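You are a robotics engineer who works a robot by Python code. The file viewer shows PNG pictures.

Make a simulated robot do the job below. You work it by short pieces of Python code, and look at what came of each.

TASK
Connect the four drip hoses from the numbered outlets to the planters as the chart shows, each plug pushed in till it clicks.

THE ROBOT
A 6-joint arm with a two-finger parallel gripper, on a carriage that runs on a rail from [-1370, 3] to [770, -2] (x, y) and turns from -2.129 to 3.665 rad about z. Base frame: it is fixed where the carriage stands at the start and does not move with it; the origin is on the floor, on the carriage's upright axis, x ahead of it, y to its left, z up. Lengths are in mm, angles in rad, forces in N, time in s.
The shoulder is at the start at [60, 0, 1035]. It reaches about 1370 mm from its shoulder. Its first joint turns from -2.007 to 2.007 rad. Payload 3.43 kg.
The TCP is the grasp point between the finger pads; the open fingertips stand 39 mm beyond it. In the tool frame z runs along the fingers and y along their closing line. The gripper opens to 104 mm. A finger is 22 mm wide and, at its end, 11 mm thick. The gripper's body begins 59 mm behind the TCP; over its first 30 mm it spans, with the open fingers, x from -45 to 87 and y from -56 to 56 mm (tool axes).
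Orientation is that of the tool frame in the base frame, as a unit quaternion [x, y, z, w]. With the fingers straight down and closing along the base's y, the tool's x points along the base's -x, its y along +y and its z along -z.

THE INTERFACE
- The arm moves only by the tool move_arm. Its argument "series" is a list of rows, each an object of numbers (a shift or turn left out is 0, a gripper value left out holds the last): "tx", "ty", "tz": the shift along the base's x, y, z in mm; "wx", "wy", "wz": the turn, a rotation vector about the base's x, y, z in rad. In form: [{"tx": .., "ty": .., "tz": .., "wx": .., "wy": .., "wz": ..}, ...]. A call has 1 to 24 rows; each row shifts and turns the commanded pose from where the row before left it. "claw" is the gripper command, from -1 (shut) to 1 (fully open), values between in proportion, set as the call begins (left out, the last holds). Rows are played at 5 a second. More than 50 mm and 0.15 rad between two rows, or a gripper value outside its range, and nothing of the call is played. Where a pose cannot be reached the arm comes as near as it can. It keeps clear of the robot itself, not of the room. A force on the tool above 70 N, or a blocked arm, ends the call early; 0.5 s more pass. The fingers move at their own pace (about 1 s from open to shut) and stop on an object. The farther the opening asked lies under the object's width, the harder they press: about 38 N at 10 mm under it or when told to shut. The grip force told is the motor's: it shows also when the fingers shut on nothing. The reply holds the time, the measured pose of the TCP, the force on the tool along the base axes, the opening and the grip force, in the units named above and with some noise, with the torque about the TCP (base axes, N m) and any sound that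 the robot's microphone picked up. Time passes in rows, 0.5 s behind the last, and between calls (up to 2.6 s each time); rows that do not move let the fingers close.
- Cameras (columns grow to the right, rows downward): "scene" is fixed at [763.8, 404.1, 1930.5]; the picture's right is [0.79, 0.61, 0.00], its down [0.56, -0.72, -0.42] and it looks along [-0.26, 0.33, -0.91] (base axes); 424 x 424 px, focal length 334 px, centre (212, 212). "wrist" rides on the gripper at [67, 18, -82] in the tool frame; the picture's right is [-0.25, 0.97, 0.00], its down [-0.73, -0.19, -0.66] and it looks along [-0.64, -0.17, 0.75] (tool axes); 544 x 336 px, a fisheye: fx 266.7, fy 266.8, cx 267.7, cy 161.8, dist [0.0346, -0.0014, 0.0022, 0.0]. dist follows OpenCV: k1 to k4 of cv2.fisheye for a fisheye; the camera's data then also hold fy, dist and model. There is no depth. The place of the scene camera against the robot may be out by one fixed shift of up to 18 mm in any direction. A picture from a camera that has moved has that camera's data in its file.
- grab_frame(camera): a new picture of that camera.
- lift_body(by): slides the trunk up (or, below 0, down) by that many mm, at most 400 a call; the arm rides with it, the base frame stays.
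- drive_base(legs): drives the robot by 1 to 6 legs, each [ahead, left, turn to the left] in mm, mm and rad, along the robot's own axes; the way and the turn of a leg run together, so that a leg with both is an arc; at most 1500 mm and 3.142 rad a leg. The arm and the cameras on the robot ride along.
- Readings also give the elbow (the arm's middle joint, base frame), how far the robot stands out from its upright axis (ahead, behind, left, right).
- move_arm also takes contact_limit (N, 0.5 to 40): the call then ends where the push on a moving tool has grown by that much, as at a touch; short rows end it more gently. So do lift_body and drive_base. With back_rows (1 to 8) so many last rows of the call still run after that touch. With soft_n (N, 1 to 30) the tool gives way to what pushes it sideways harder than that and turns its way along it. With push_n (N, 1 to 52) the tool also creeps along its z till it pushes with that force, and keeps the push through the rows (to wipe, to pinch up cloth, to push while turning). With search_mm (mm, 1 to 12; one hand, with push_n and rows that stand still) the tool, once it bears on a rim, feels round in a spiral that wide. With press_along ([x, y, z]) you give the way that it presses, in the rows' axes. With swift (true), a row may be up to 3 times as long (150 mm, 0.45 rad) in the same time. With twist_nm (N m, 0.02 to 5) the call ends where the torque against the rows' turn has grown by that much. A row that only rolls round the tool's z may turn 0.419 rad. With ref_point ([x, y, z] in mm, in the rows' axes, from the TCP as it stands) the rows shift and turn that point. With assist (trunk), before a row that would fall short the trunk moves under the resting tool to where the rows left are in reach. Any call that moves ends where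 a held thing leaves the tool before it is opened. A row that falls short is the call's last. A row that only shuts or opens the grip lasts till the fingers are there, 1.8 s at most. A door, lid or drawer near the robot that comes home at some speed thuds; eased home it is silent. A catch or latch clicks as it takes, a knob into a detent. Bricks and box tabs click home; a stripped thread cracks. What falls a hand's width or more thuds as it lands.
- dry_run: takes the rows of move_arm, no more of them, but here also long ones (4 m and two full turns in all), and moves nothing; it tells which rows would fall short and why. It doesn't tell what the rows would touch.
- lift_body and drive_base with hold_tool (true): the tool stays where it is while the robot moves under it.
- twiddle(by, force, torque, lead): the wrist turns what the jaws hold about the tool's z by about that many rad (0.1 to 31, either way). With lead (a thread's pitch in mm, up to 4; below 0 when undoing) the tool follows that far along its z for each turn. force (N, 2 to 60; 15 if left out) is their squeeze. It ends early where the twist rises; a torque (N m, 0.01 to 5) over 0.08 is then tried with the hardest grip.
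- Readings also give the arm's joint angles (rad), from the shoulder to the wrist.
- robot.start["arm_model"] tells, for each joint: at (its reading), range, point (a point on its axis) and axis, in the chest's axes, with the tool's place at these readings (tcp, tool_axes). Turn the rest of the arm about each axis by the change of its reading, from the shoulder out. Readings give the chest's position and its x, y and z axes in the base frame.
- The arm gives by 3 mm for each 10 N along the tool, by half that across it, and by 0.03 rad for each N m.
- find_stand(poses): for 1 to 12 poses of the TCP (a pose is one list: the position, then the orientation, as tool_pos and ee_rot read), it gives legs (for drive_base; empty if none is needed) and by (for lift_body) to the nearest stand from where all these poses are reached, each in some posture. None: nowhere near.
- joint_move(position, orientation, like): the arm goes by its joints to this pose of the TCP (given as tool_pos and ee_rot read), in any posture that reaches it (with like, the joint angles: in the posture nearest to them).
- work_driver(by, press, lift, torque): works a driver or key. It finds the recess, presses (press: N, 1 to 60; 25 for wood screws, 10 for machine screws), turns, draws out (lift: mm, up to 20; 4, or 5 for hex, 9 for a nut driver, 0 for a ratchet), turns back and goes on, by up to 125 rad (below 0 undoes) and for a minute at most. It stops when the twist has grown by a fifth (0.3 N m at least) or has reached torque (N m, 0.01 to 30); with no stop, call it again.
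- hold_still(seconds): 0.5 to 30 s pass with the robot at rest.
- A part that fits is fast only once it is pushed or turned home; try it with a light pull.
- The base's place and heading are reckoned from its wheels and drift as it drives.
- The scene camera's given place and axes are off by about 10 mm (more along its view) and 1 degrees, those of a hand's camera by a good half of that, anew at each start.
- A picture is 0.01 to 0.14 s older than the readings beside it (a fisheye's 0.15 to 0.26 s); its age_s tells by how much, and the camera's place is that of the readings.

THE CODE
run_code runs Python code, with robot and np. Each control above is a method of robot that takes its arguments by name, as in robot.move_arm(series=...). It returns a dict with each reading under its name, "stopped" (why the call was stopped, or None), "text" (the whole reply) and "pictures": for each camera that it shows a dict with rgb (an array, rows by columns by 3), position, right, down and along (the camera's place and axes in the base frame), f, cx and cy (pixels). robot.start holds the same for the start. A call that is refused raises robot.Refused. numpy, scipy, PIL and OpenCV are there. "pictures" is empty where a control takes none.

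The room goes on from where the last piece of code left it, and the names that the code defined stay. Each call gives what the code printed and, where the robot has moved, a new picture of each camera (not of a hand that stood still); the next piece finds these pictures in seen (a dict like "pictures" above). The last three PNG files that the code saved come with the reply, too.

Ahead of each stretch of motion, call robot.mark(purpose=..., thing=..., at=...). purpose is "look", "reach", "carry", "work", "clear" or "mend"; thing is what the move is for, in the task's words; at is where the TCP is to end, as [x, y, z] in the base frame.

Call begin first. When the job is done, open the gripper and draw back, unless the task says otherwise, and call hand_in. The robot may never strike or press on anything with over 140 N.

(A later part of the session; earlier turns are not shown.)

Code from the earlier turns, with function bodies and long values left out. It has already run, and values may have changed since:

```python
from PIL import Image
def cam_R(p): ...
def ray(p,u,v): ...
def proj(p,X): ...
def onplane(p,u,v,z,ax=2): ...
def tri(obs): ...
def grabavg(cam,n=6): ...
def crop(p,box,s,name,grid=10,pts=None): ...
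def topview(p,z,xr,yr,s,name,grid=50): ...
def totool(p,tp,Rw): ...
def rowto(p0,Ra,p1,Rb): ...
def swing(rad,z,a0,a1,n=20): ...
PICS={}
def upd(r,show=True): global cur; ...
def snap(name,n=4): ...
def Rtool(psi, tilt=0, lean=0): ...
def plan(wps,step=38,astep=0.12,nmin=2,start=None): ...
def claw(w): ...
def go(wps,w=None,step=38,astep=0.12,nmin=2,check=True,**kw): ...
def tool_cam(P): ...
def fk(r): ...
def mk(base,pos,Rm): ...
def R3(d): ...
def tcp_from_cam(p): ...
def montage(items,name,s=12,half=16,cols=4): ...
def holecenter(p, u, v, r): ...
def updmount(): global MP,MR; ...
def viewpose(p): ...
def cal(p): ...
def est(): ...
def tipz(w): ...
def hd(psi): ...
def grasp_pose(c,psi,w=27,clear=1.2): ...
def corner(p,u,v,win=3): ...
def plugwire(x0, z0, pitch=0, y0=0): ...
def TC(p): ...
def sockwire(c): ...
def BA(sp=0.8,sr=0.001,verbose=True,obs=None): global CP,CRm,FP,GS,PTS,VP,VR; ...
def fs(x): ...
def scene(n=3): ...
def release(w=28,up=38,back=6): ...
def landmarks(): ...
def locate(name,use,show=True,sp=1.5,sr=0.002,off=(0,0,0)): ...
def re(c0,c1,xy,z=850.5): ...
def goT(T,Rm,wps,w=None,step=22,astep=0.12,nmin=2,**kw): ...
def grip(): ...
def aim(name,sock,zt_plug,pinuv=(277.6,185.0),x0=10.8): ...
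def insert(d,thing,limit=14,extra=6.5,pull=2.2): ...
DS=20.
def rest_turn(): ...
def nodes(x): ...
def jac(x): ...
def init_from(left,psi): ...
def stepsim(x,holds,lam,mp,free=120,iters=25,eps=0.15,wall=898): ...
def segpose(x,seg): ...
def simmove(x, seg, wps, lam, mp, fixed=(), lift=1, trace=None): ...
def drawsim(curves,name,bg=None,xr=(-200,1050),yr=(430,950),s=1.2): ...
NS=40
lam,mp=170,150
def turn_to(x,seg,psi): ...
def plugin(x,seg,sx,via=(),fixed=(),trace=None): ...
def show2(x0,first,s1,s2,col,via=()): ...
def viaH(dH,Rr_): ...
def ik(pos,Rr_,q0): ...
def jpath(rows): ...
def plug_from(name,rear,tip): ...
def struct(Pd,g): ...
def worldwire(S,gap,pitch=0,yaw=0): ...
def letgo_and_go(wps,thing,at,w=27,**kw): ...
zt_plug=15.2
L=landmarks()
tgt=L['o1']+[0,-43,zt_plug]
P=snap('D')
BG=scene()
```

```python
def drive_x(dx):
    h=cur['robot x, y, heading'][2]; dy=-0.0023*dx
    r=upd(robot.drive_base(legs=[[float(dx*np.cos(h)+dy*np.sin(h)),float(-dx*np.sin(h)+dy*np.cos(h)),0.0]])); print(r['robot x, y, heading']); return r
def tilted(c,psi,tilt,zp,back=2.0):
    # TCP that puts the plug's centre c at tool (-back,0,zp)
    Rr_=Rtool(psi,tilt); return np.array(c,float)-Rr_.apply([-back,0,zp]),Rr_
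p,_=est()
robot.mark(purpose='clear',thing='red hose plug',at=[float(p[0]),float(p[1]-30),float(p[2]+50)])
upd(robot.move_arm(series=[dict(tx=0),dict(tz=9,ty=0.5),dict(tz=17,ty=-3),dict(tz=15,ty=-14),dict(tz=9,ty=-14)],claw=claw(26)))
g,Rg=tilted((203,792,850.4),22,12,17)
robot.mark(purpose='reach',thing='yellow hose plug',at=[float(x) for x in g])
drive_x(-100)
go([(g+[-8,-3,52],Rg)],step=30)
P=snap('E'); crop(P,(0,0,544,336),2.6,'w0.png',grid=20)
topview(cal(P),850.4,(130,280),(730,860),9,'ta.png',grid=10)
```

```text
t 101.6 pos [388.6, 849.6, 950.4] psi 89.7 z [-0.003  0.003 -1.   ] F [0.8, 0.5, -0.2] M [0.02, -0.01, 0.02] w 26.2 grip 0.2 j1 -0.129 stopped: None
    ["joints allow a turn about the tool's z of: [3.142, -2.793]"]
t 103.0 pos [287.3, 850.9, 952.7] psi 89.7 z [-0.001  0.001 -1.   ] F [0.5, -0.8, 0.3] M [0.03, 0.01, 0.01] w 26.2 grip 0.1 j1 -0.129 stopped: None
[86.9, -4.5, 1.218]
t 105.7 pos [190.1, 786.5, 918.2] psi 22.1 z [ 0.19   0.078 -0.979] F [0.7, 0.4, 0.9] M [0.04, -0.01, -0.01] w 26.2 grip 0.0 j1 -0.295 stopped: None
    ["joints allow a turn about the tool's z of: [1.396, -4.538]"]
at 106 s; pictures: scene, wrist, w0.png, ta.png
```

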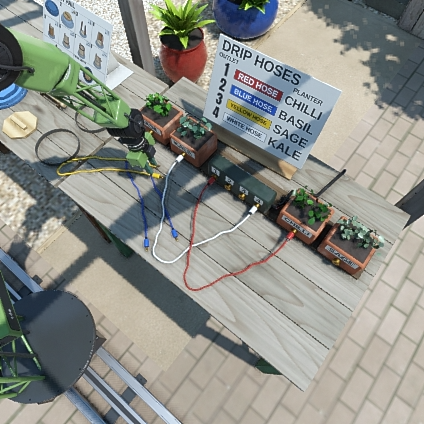

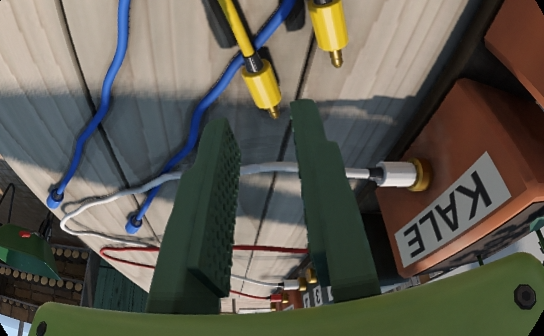

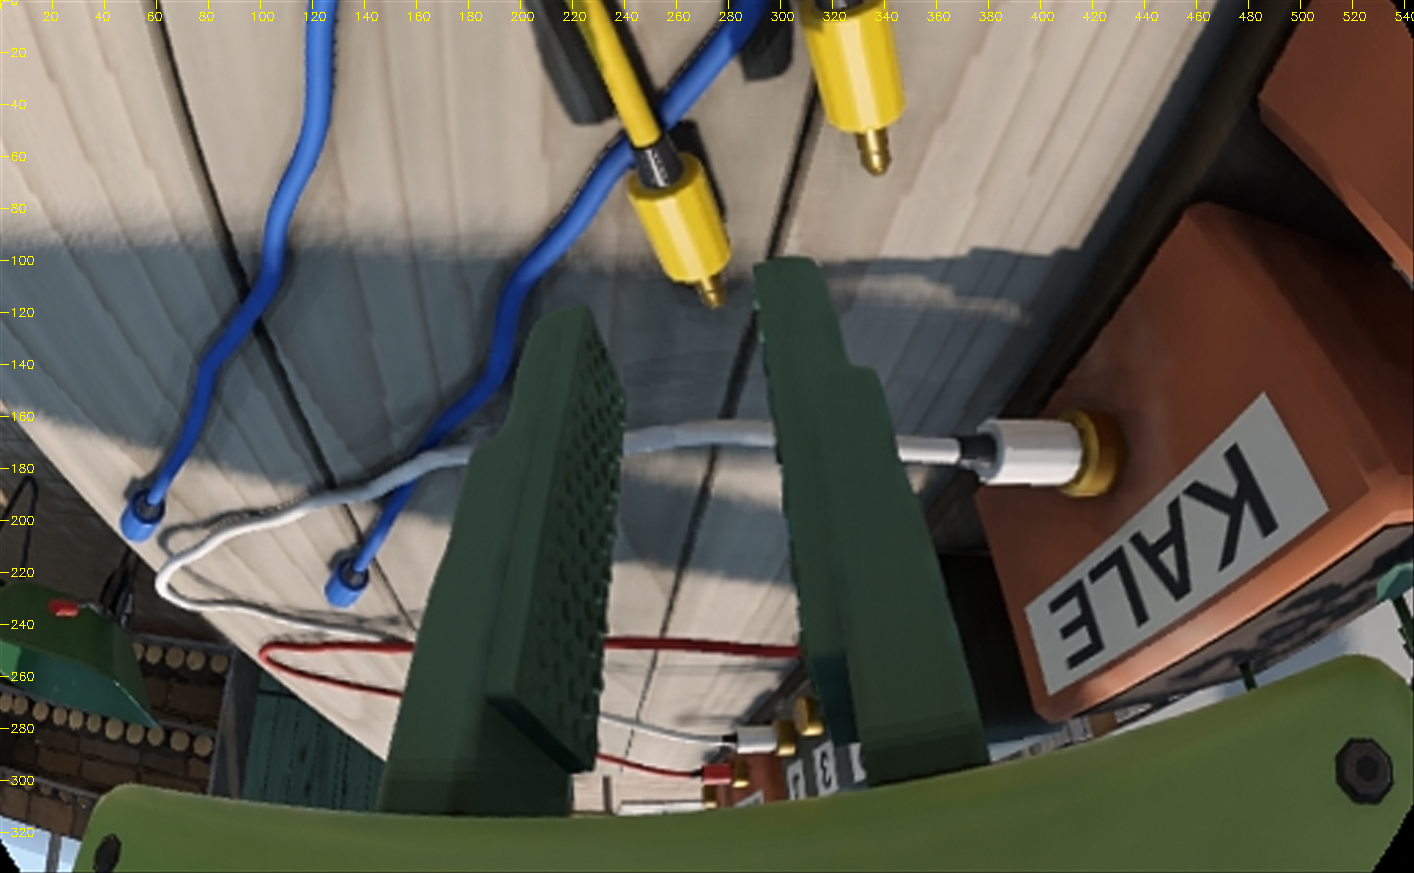

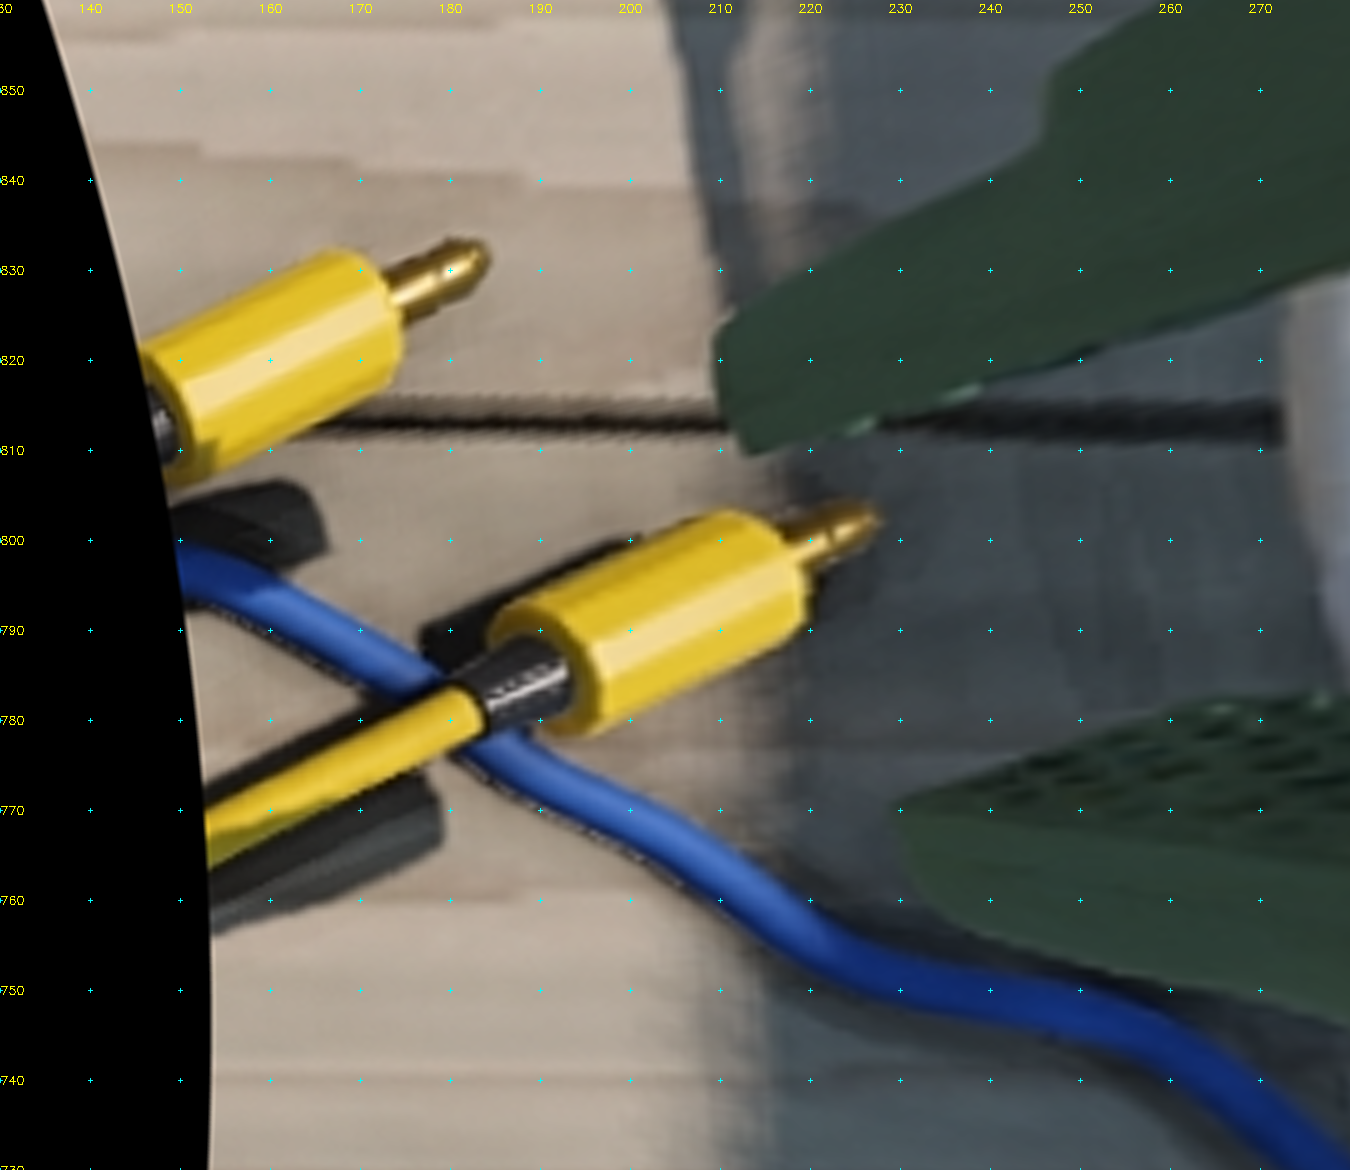

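```python
T=locate('E',[('Kbm',(486.5,150.5)),('Ktm',(510.5,196.5)),('Kbp',(394,234.5)),('Ktp',(403,267))],sp=3,sr=0.003)
ctr,psi=plug_from('E',(190.3,785.6),(227.6,802.3))
P=PICS['E']; Rg=Rtool(psi,12)
g=np.r_[(ctr-5.7*hd(psi))[:2],867.7]; print(g)
```

```text
TCP [189.8 786.7 918.1] vs readings [-0.3  0.1  1. ] sd [0.39 0.62 0.45] rot deg [ 0.04 -0.1  -0.01] res {'Kbm': (0.2, 0.0), 'Ktm': (-0.2, -0.2), 'Kbp': (0.1, 0.2), 'Ktp': (-0.1, 0.1)}
centre [202.  790.9 850.4] psi 24.1 len 41.3
[196.81606482 788.57875065 867.7       ]
at 106 s; pictures: m.png
```

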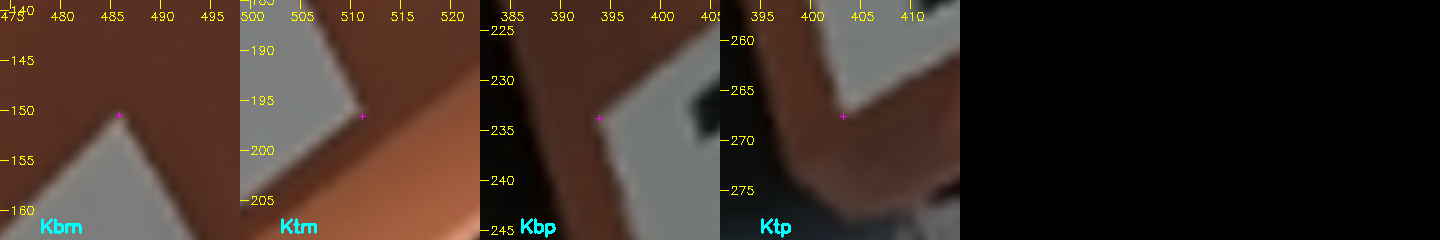

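```python
u=hd(psi)
goT(P['T'],P['R'],[(g+7*u+[0,0,20],Rg),(g+7.5*u+[0,0,0.8],Rg),(g+[0,0,0.3],Rg)],w=23,step=9)
grip()
P=snap('F'); crop(P,(0,0,544,336),2.6,'w0.png',grid=20); crop(P,(200,60,340,220),6,'w1.png',grid=10)
```

```text
t 107.8 pos [197.4, 788.7, 870.6] psi 24.0 z [ 0.198  0.083 -0.977] F [4.8, 1.9, 11.5] M [-0.21, -0.22, 0.14] w 22.9 grip 0.0 j1 -0.286 stopped: None
    ["joints allow a turn about the tool's z of: [1.222, -4.712]"]
t 108.6 pos [195.4, 787.2, 869.4] psi 24.2 z [ 0.199  0.077 -0.977] F [2.1, -0.9, 6.2] M [-0.14, -0.08, 0.03] w 16.7 grip 37.6 j1 -0.29 stopped: None
    ['mean force: [3.18, 0.17, 7.63]', "joints allow a turn about the tool's z of: [1.222, -4.712]"]
at 109 s; pictures: scene, wrist, w0.png, w1.png
```

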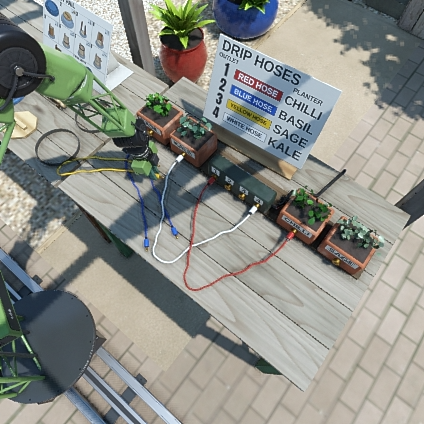

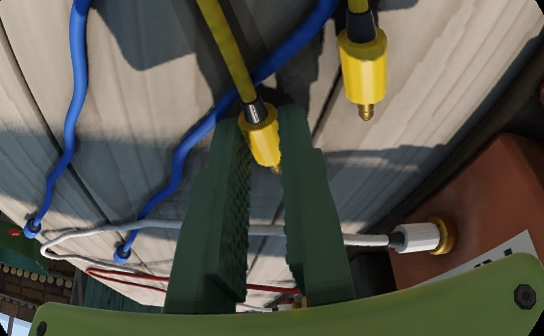

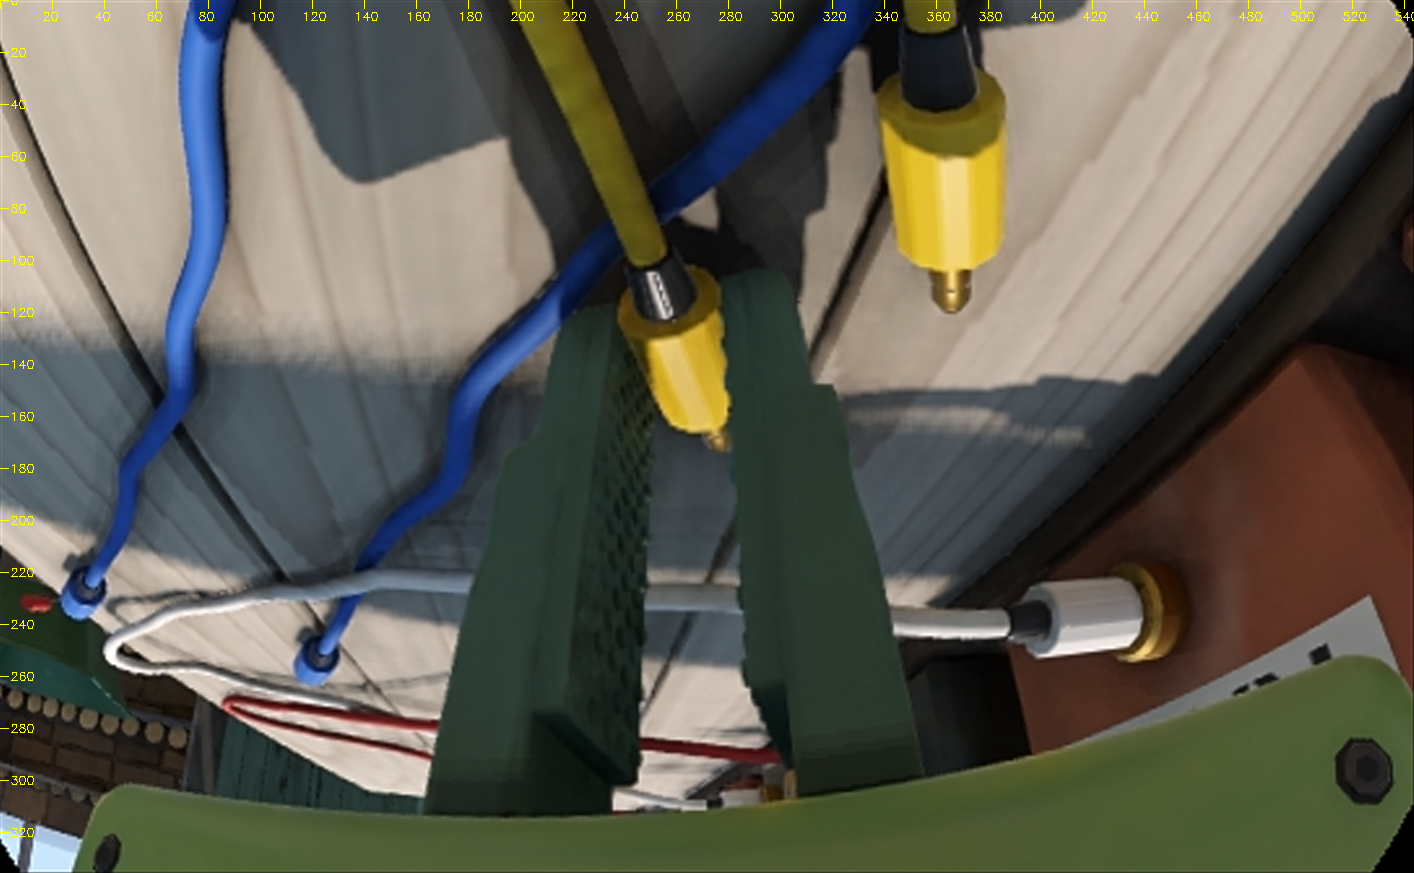

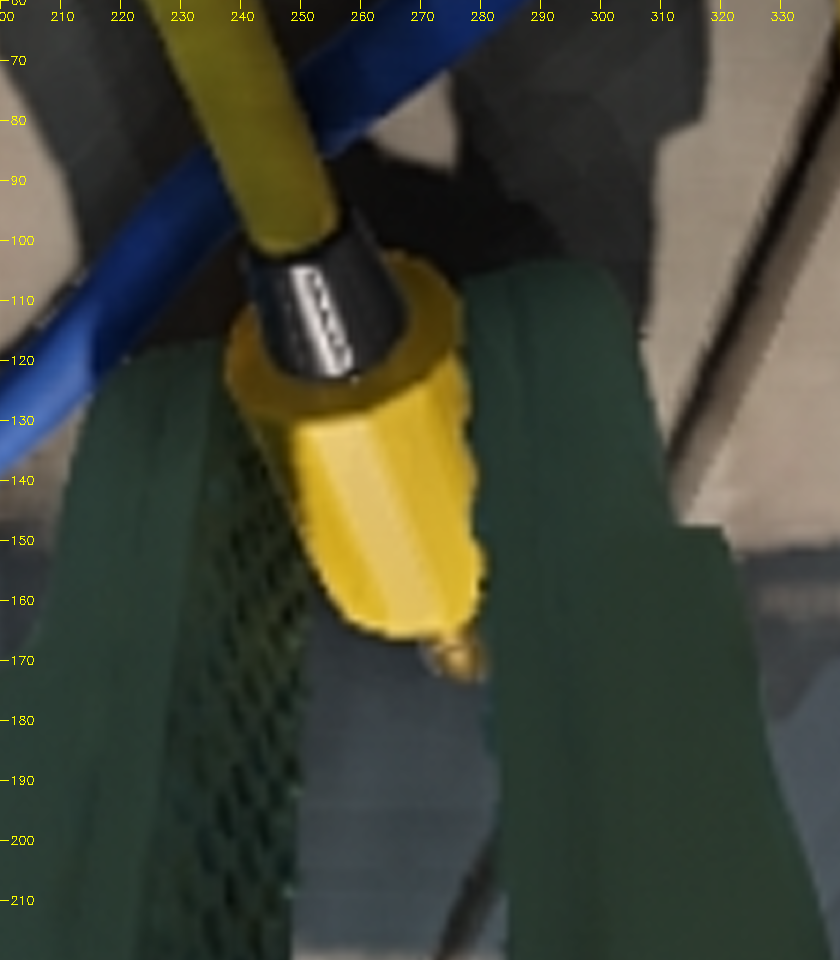

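```python
P=PICS['F']; T_=TC(P)
def show_models(P,ms,name='w1.png',box=(225,85,300,200),s=6):
    ims=[crop(P,box,s,None,pts=proj(TC(P),plugwire(x0,z0,np.radians(pt))[0])) for x0,z0,pt in ms]
    Image.fromarray(np.hstack(ims)).save(name)
tp_,Rm=viewpose(P); c_t=Rm.T@(np.array([202,790.9,850.6])-tp_); print(tp_,c_t)
# rear-face centre and pin end on rays, for a range of depths
for z0 in (15,16,17,18):
    rear=onplane(T_,257.3,116.3,z0); d=ray(T_,276.3,168.3)
    ts=np.linspace(100,160,6000); X=T_['position']+np.outer(ts,d); k=np.argmin(np.abs(np.linalg.norm(X-rear,axis=1)-39.5)+(X[:,0]>rear[0]-30)*99)
    print(z0,rear.round(1),X[k].round(1),'pitch',np.degrees(np.arctan2(X[k,2]-z0,rear[0]-X[k,0])).round(1))
show_models(P,[(11.5,16,12),(11,16.5,14),(10.5,17,12)])
xy0=init_from((159.5,819.5),26)
xy0=stepsim(xy0,[(0,np.array([159.5,819.5]),np.radians(206),0),(NS-1,np.array([202,790.9]),np.radians(384),0),(NS//2,np.array([-88,570.]),np.radians(320),0)],lam,mp,iters=200)
ims=[]
for via in [[(300,790,0),(700,790,0.0),(850,810,0.6)],[(330,760,-0.3),(700,740,-0.2),(850,800,0.5)],[(300,800,0),(560,800,0.1),(800,820,0.7)],[(300,820,0),(720,840,-0.2),(860,840,0.3)]]:
    tr=[]; t=66; w=[(v[0],v[1],t*v[2]) for v in via]+[(893,856,t),(893,886,t)]
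    w2=[]; prev=(202,791,0)
    for q in w:
        n=2 if np.hypot(q[0]-prev[0],q[1]-prev[1])>250 else 1
        w2+=[tuple(np.array(prev)+(np.array(q)-prev)*(i+1)/n) for i in range(n)]; prev=q
    x1=simmove(xy0,NS-1,w2,lam,mp,trace=tr); print(via,[ X[:2].mean(0).round().tolist() for X in tr])
    ims.append(drawsim([(nodes(xy0),(0,0,0))]+[(X,(255,255-40*i,40*i)) for i,X in enumerate(tr)],None,bg=BG,s=0.65,xr=(-150,1000),yr=(450,950)))
Image.fromarray(np.vstack([np.hstack(ims[:2]),np.hstack(ims[2:])])).save('sim.png')
```

```text
[195.03567996 787.81304097 870.00991354] [-3.29292687  0.13982829 20.58914505]
15 [12.3  0.8 15. ] [-25.8  -0.3  25.3] pitch 15.2
16 [11.8  0.6 16. ] [-26.4  -0.5  26.1] pitch 14.8
17 [11.2  0.4 17. ] [-27.1  -0.6  26.8] pitch 14.4
18 [10.6  0.2 18. ] [-27.7  -0.7  27.5] pitch 13.9
[(300, 790, 0), (700, 790, 0.0), (850, 810, 0.6)] [[181.0, 848.0], [196.0, 893.0], [185.0, 888.0], [212.0, 865.0], [269.0, 846.0], [281.0, 843.0]]
[(330, 760, -0.3), (700, 740, -0.2), (850, 800, 0.5)] [[186.0, 858.0], [197.0, 893.0], [188.0, 888.0], [212.0, 865.0], [270.0, 844.0], [282.0, 841.0]]
[(300, 800, 0), (560, 800, 0.1), (800, 820, 0.7)] [[183.0, 851.0], [198.0, 894.0], [198.0, 890.0], [197.0, 875.0], [268.0, 845.0], [281.0, 842.0]]
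[(300, 820, 0), (720, 840, -0.2), (860, 840, 0.3)] [[188.0, 860.0], [204.0, 895.0], [181.0, 888.0], [199.0, 874.0], [254.0, 860.0], [269.0, 857.0]]
at 109 s; pictures: w1.png, sim.png
```

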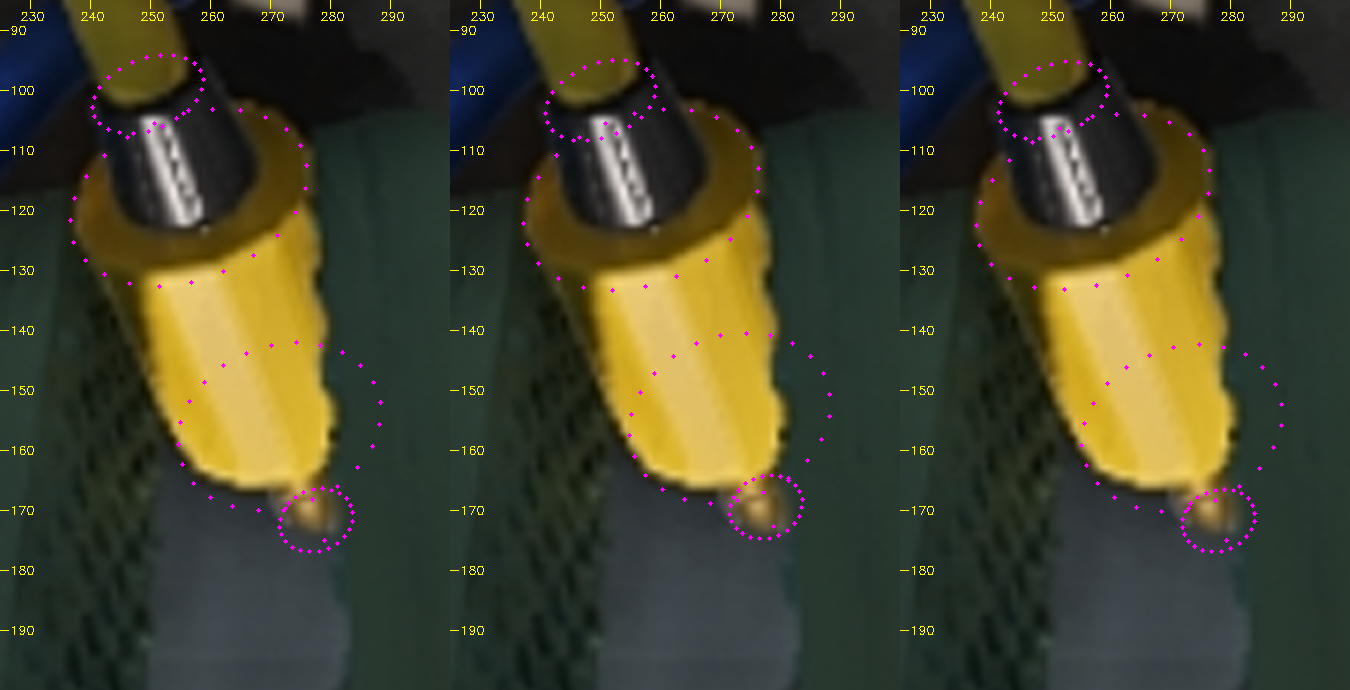

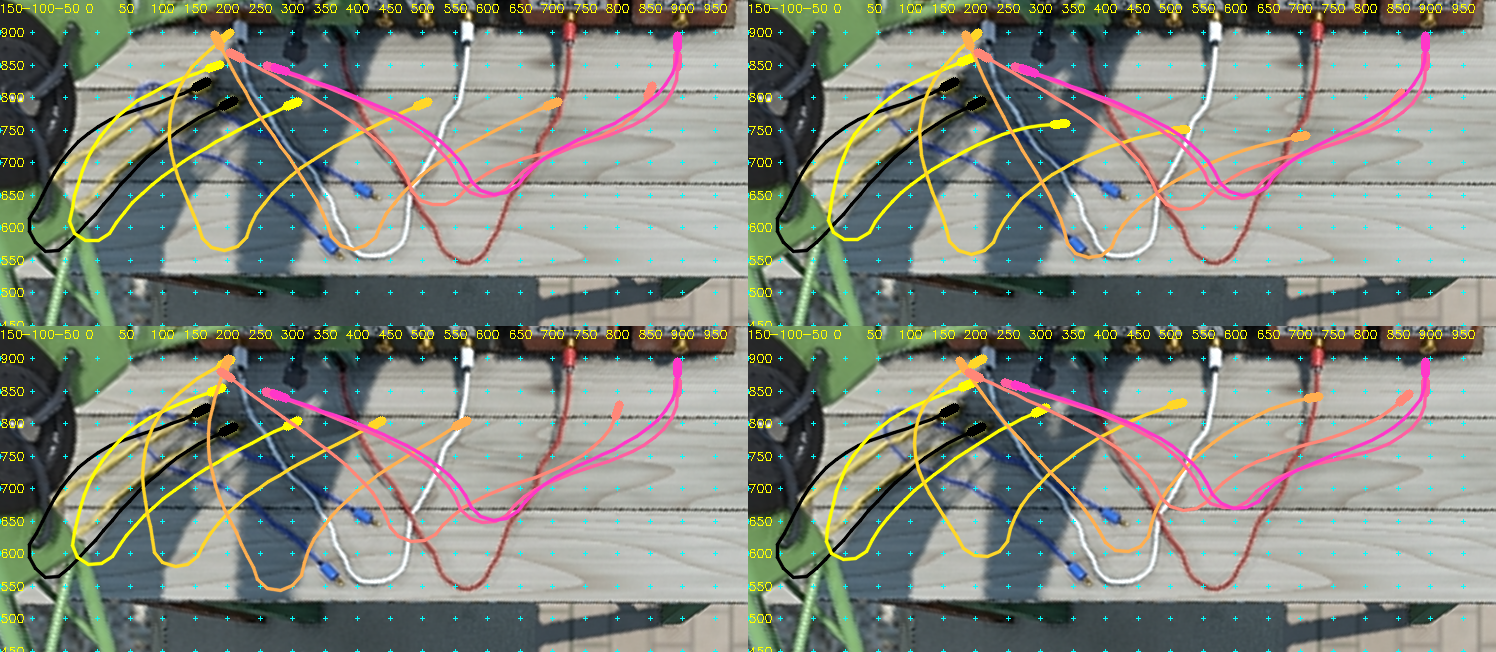

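```python
L=landmarks()
gS,RS=tilted(L['sage']+[0,-13,0],90,14,20.6,1.8)
robot.mark(purpose='carry',thing='yellow hose plug to sage planter',at=[float(x) for x in gS])
p,R=est()
go([(p+[-2,-2,45],Rtool(24,12)),((250,800,1010),Rtool(20,12)),((350,815,1085),Rtool(16,12))],step=32)
drive_x(171)
P=snap('G'); crop(P,(0,0,544,336),2.6,'w0.png',grid=20)
topview(scene(),850,(-150,1000),(480,950),1.3,'top.png')
```

```text
t 111.3 pos [351.6, 814.5, 1082.6] psi 15.9 z [ 0.192  0.061 -0.979] F [-0.9, -0.5, -0.6] M [-0.01, 0.01, 0.06] w 16.7 grip 37.9 j1 -0.087 stopped: None
    ["joints allow a turn about the tool's z of: [1.745, -4.189]"]
t 113.0 pos [519.8, 814.6, 1083.5] psi 16.0 z [ 0.192  0.061 -0.979] F [-0.2, 0.2, -0.9] M [0.01, -0.02, 0.02] w 16.7 grip 37.9 j1 -0.087 stopped: None
[257.0, -4.3, 1.22]
at 113 s; pictures: scene, wrist, w0.png, top.png
```

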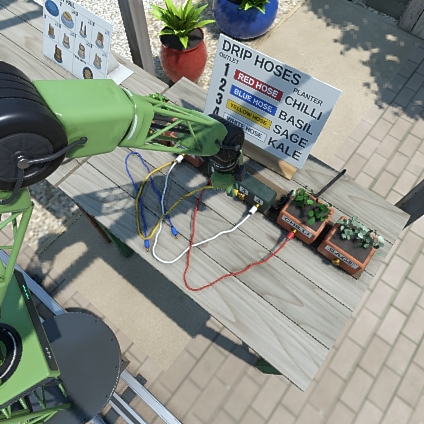

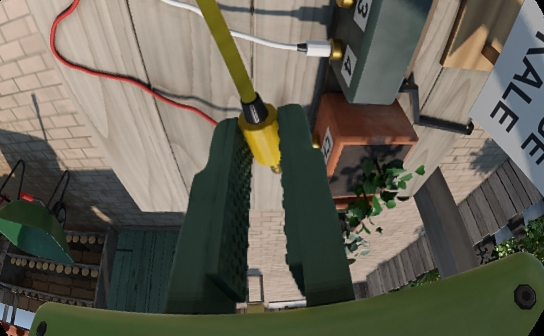

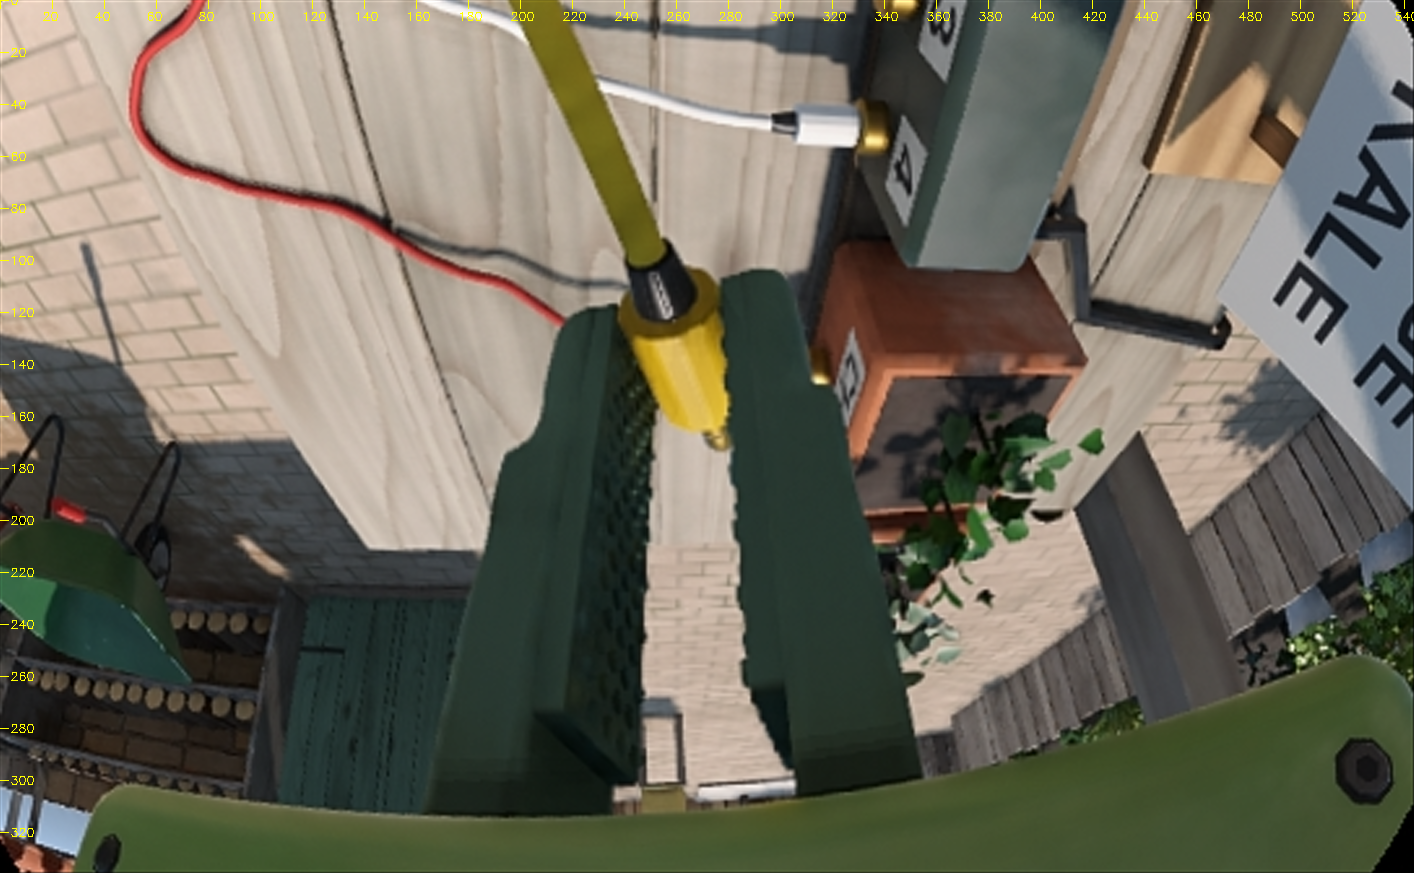

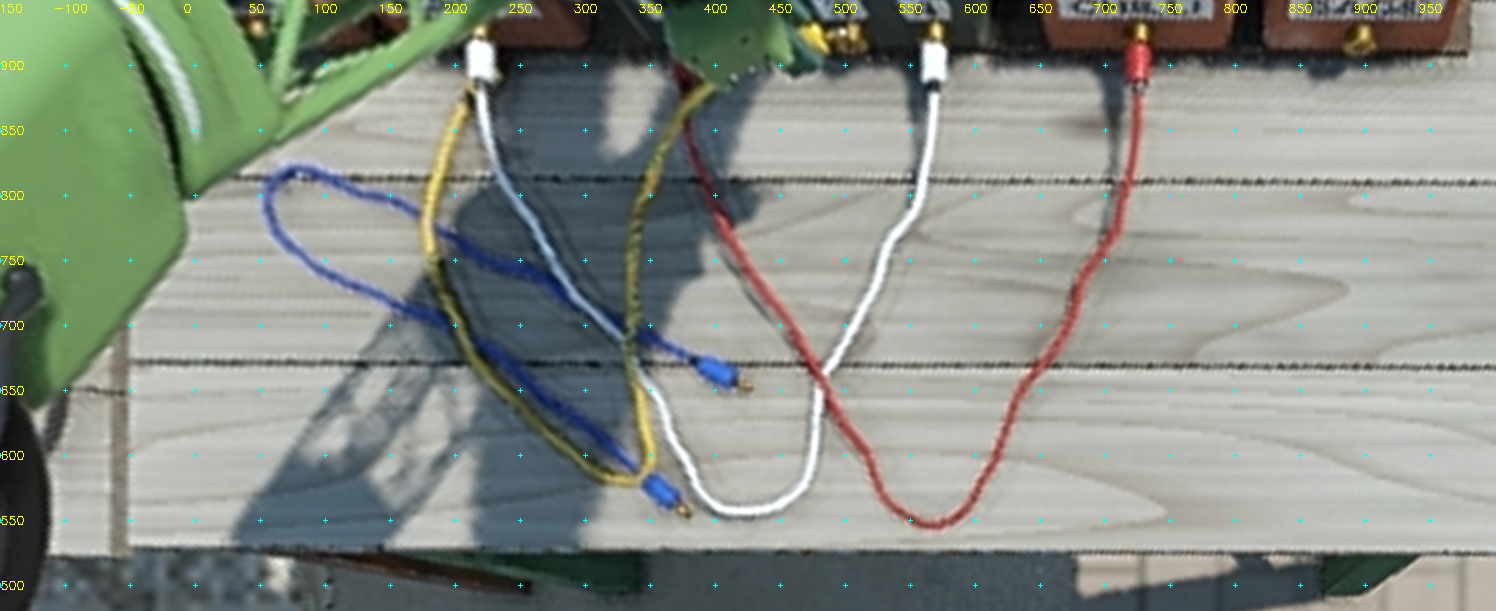

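```python
P=scene()
topview(P,850,(-150,1000),(480,950),1.3,'top.png')
print(cur.keys()); print(est())
```

```text
dict_keys(['stopped', 'text', 'time_s', 'tool_pos', 'ee_rot', 'contact_force', 'moment', 'width', 'grip_force', 'joint angles', 'elbow', 'trunk travel left (down, up)', 'robot x, y, heading', 'stands out', 'chest position', 'chest axes', 'pictures'])
(array([ 520.35007267,  815.40179601, 1083.2581949 ]), Rotation.from_matrix(array([[-0.94206453, -0.27482574,  0.19231544],
                            [-0.26792562,  0.96147246,  0.06153511],
                            [-0.20181743,  0.00644381, -0.97940196]])))
at 113 s; pictures: top.png
```

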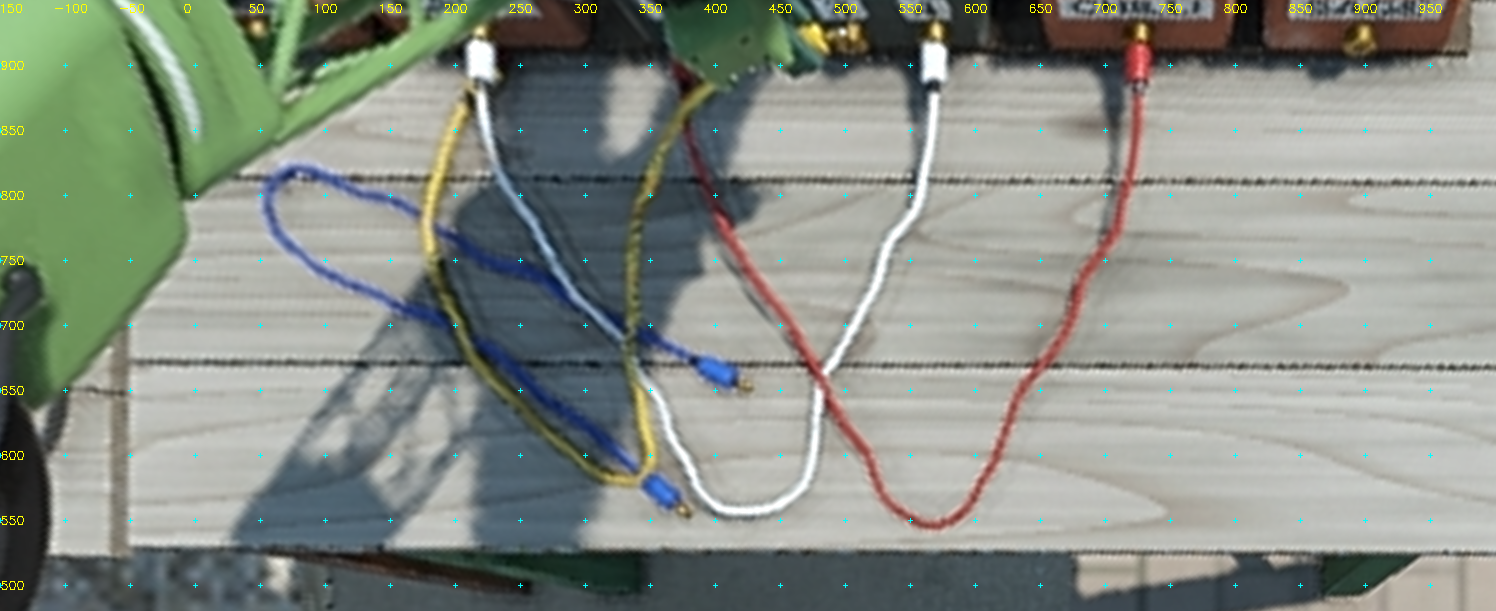

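```python
P=snap('y_hi'); 
from PIL import Image
Image.fromarray(np.uint8(np.clip(P['rgb'],0,255))).resize((1088,672),Image.LANCZOS).save('w.png')
S=scene(); Image.fromarray(np.uint8(np.clip(S['rgb'],0,255))).resize((1272,1272),Image.LANCZOS).save('s.png')
print(cur['text'])
```

```text
time_s: 113.0
tool_pos: [519.8, 814.6, 1083.5]
ee_rot: [-0.138, 0.985, 0.017, 0.1]
contact_force: [-0.2, 0.2, -0.9]
moment: [0.01, -0.02, 0.02]
width: 16.7
grip_force: 37.9
joint angles: [-0.087, 0.579, 0.0, 1.784, -0.271, 0.688, 1.232]
elbow: [385.8, 459.3, 1589.1]
trunk travel left (down, up): [-650.0, 340.0]
robot x, y, heading: [257.0, -4.3, 1.22]
stands out: [908.0, 759.0, 1793.0, 743.0]
chest position: [258.6, -0.4, 1035.0]
chest axes: [[0.3423, 0.9396, 0.0], [-0.9396, 0.3423, 0.0], [0.0, 0.0, 1.0]]
at 113 s; pictures: w.png, s.png
```

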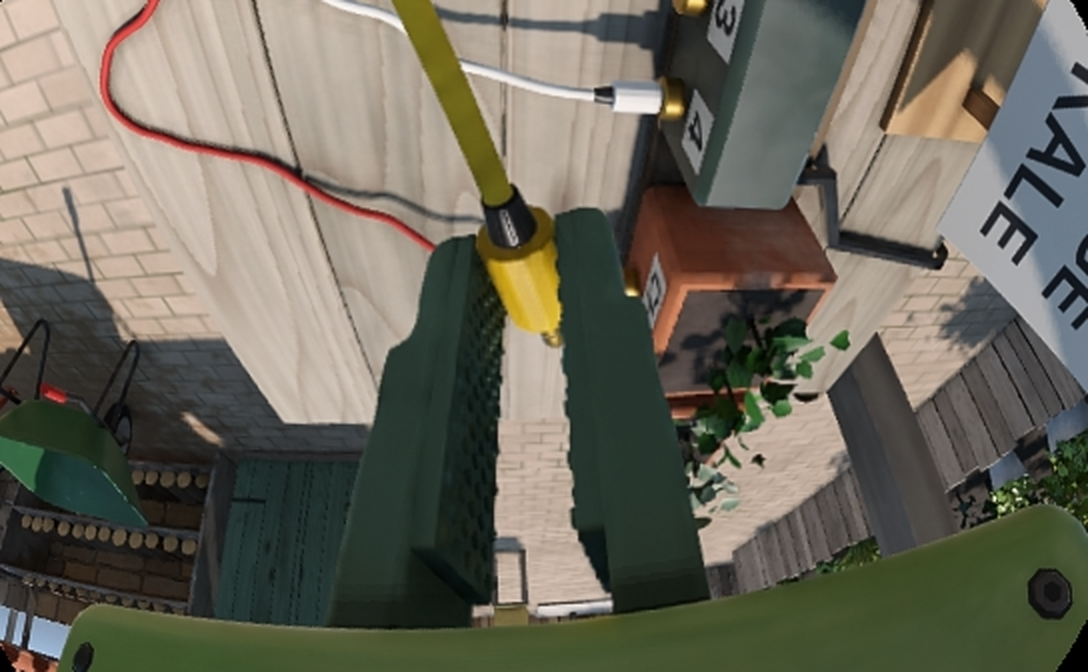

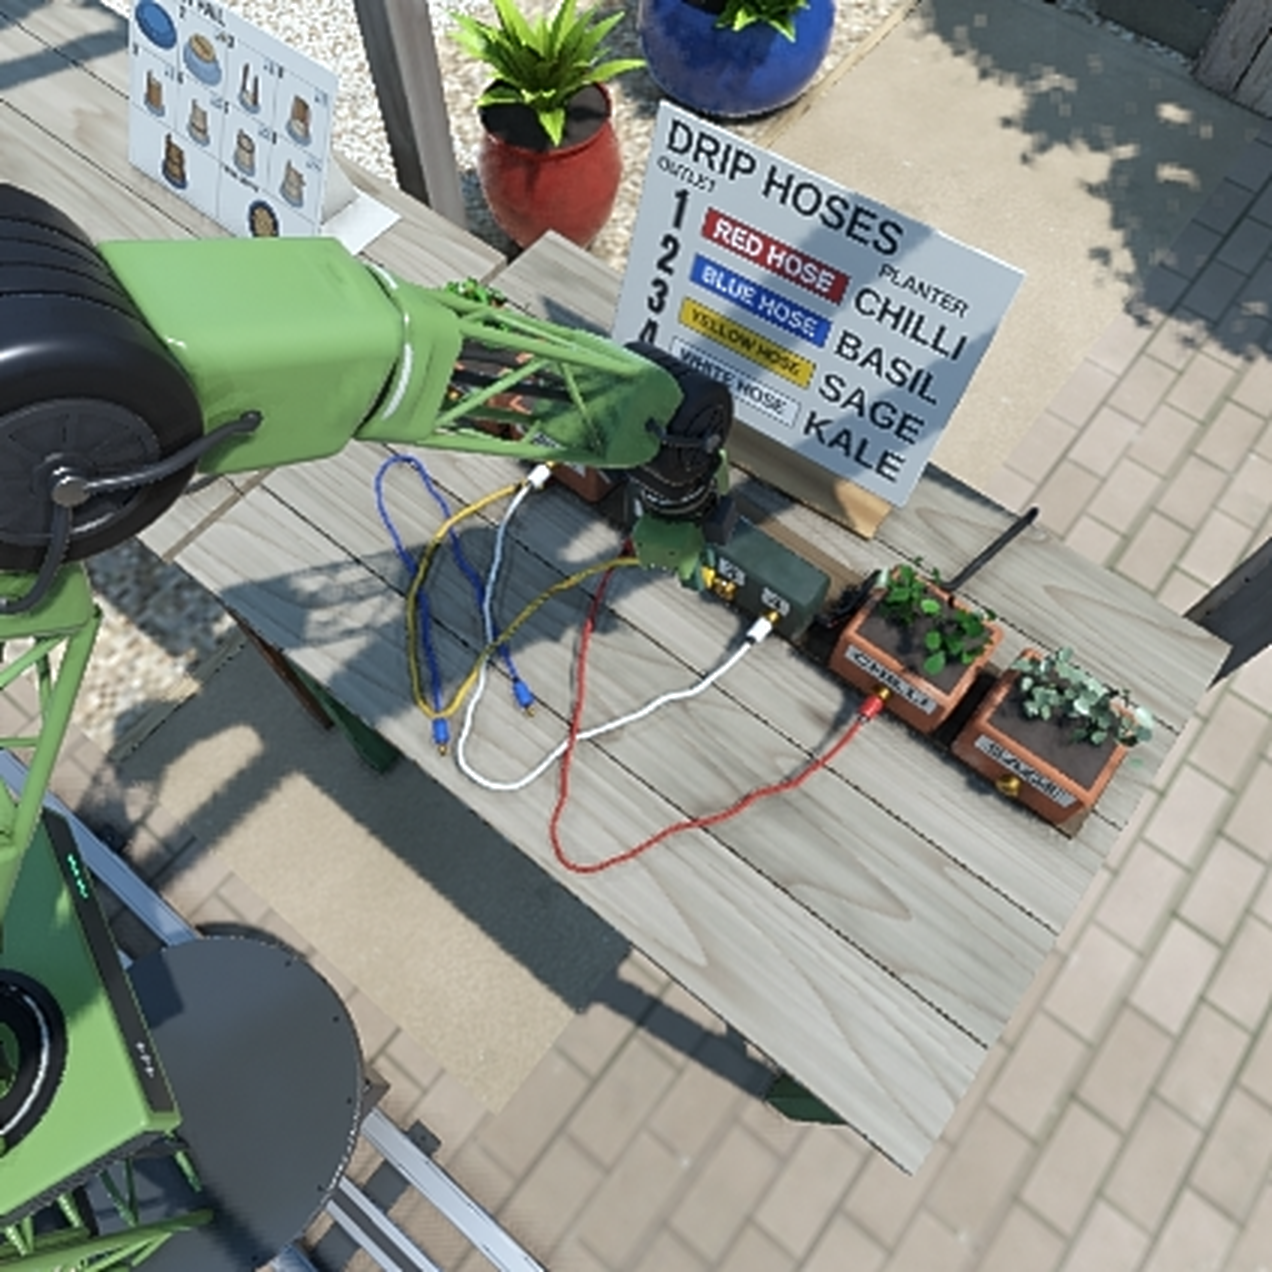

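```python
print(DS*NS, gS)
robot.mark(purpose='carry',thing='yellow hose plug to sage planter',at=[float(v) for v in gS+[0,-28,0]])
go([(np.array([730,785,1087.]),Rtool(25,13))],step=34)
topview(scene(),850,(-150,1000),(480,950),1.3,'top.png');
```

```text
800.0 [893.18588069 878.2367775  905.65820596]
t 115.3 pos [730.4, 785.2, 1085.2] psi 24.7 z [ 0.201  0.093 -0.975] F [0.2, -1.2, -0.6] M [0.05, -0.03, 0.02] w 16.7 grip 37.8 j1 0.171 stopped: None
    ["joints allow a turn about the tool's z of: [2.094, -3.665]"]
at 115 s; pictures: scene, wrist, top.png
```

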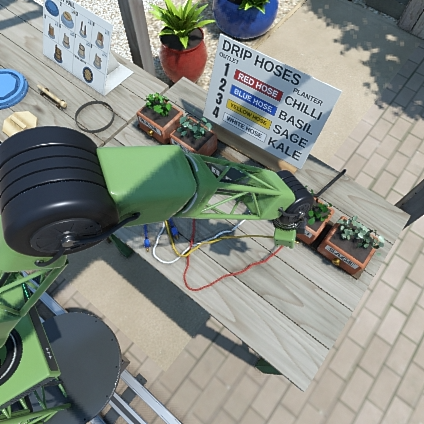

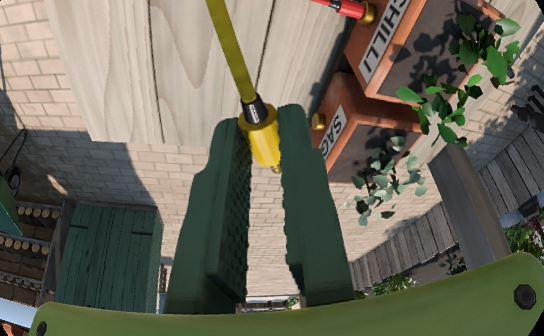

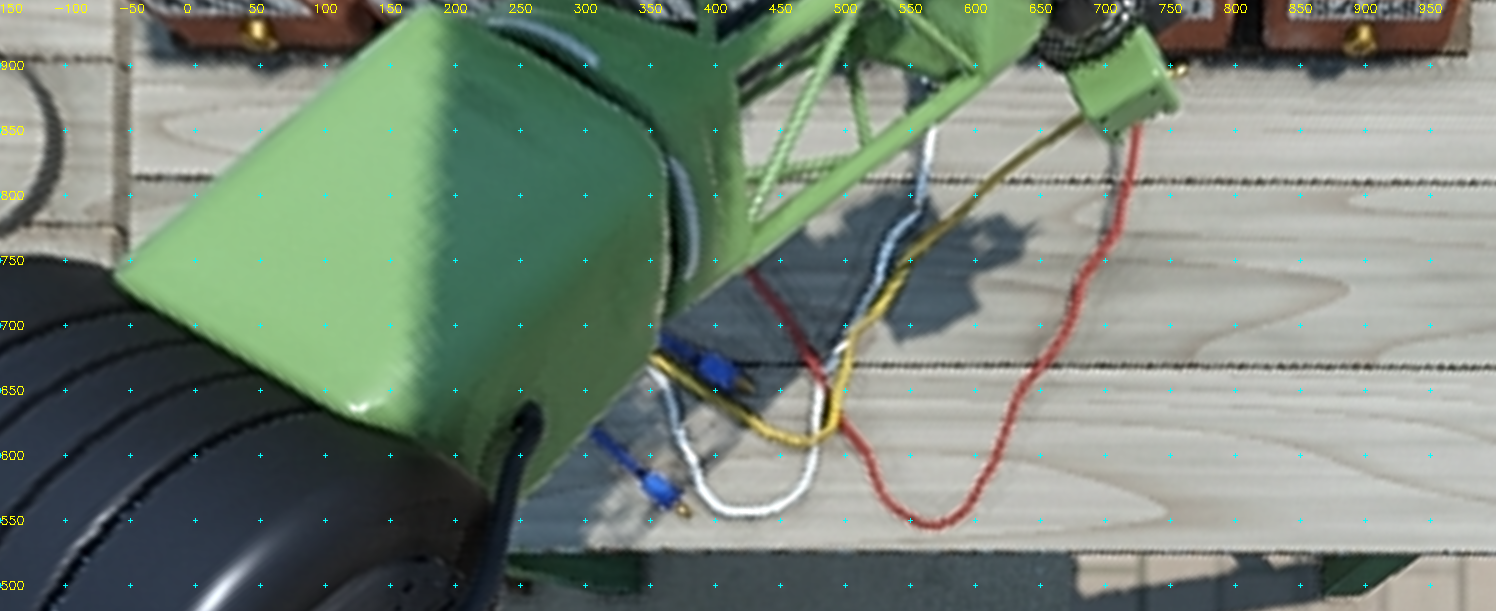

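```python
go([(np.array([865,785,1075.]),Rtool(52,14)),(np.array([893,820,955.]),Rtool(88,14)),(gS+[0,-36,4],Rtool(90,14))],step=30)
P=snap('s1')
topview(scene(),850,(-150,1000),(480,950),1.3,'top.png');
show_models(P,[(10.8,17.5,14),(10.8,17.5,10),(10.8,17.5,18)])
```

```text
t 118.6 pos [891.0, 840.9, 909.1] psi 90.2 z [ 0.004  0.246 -0.969] F [0.3, 0.4, -0.6] M [0.01, 0.01, -0.02] w 16.7 grip 38.1 j1 0.347 stopped: None
    ["joints allow a turn about the tool's z of: [3.84, -2.094]"]
at 119 s; pictures: scene, wrist, top.png, w1.png
```

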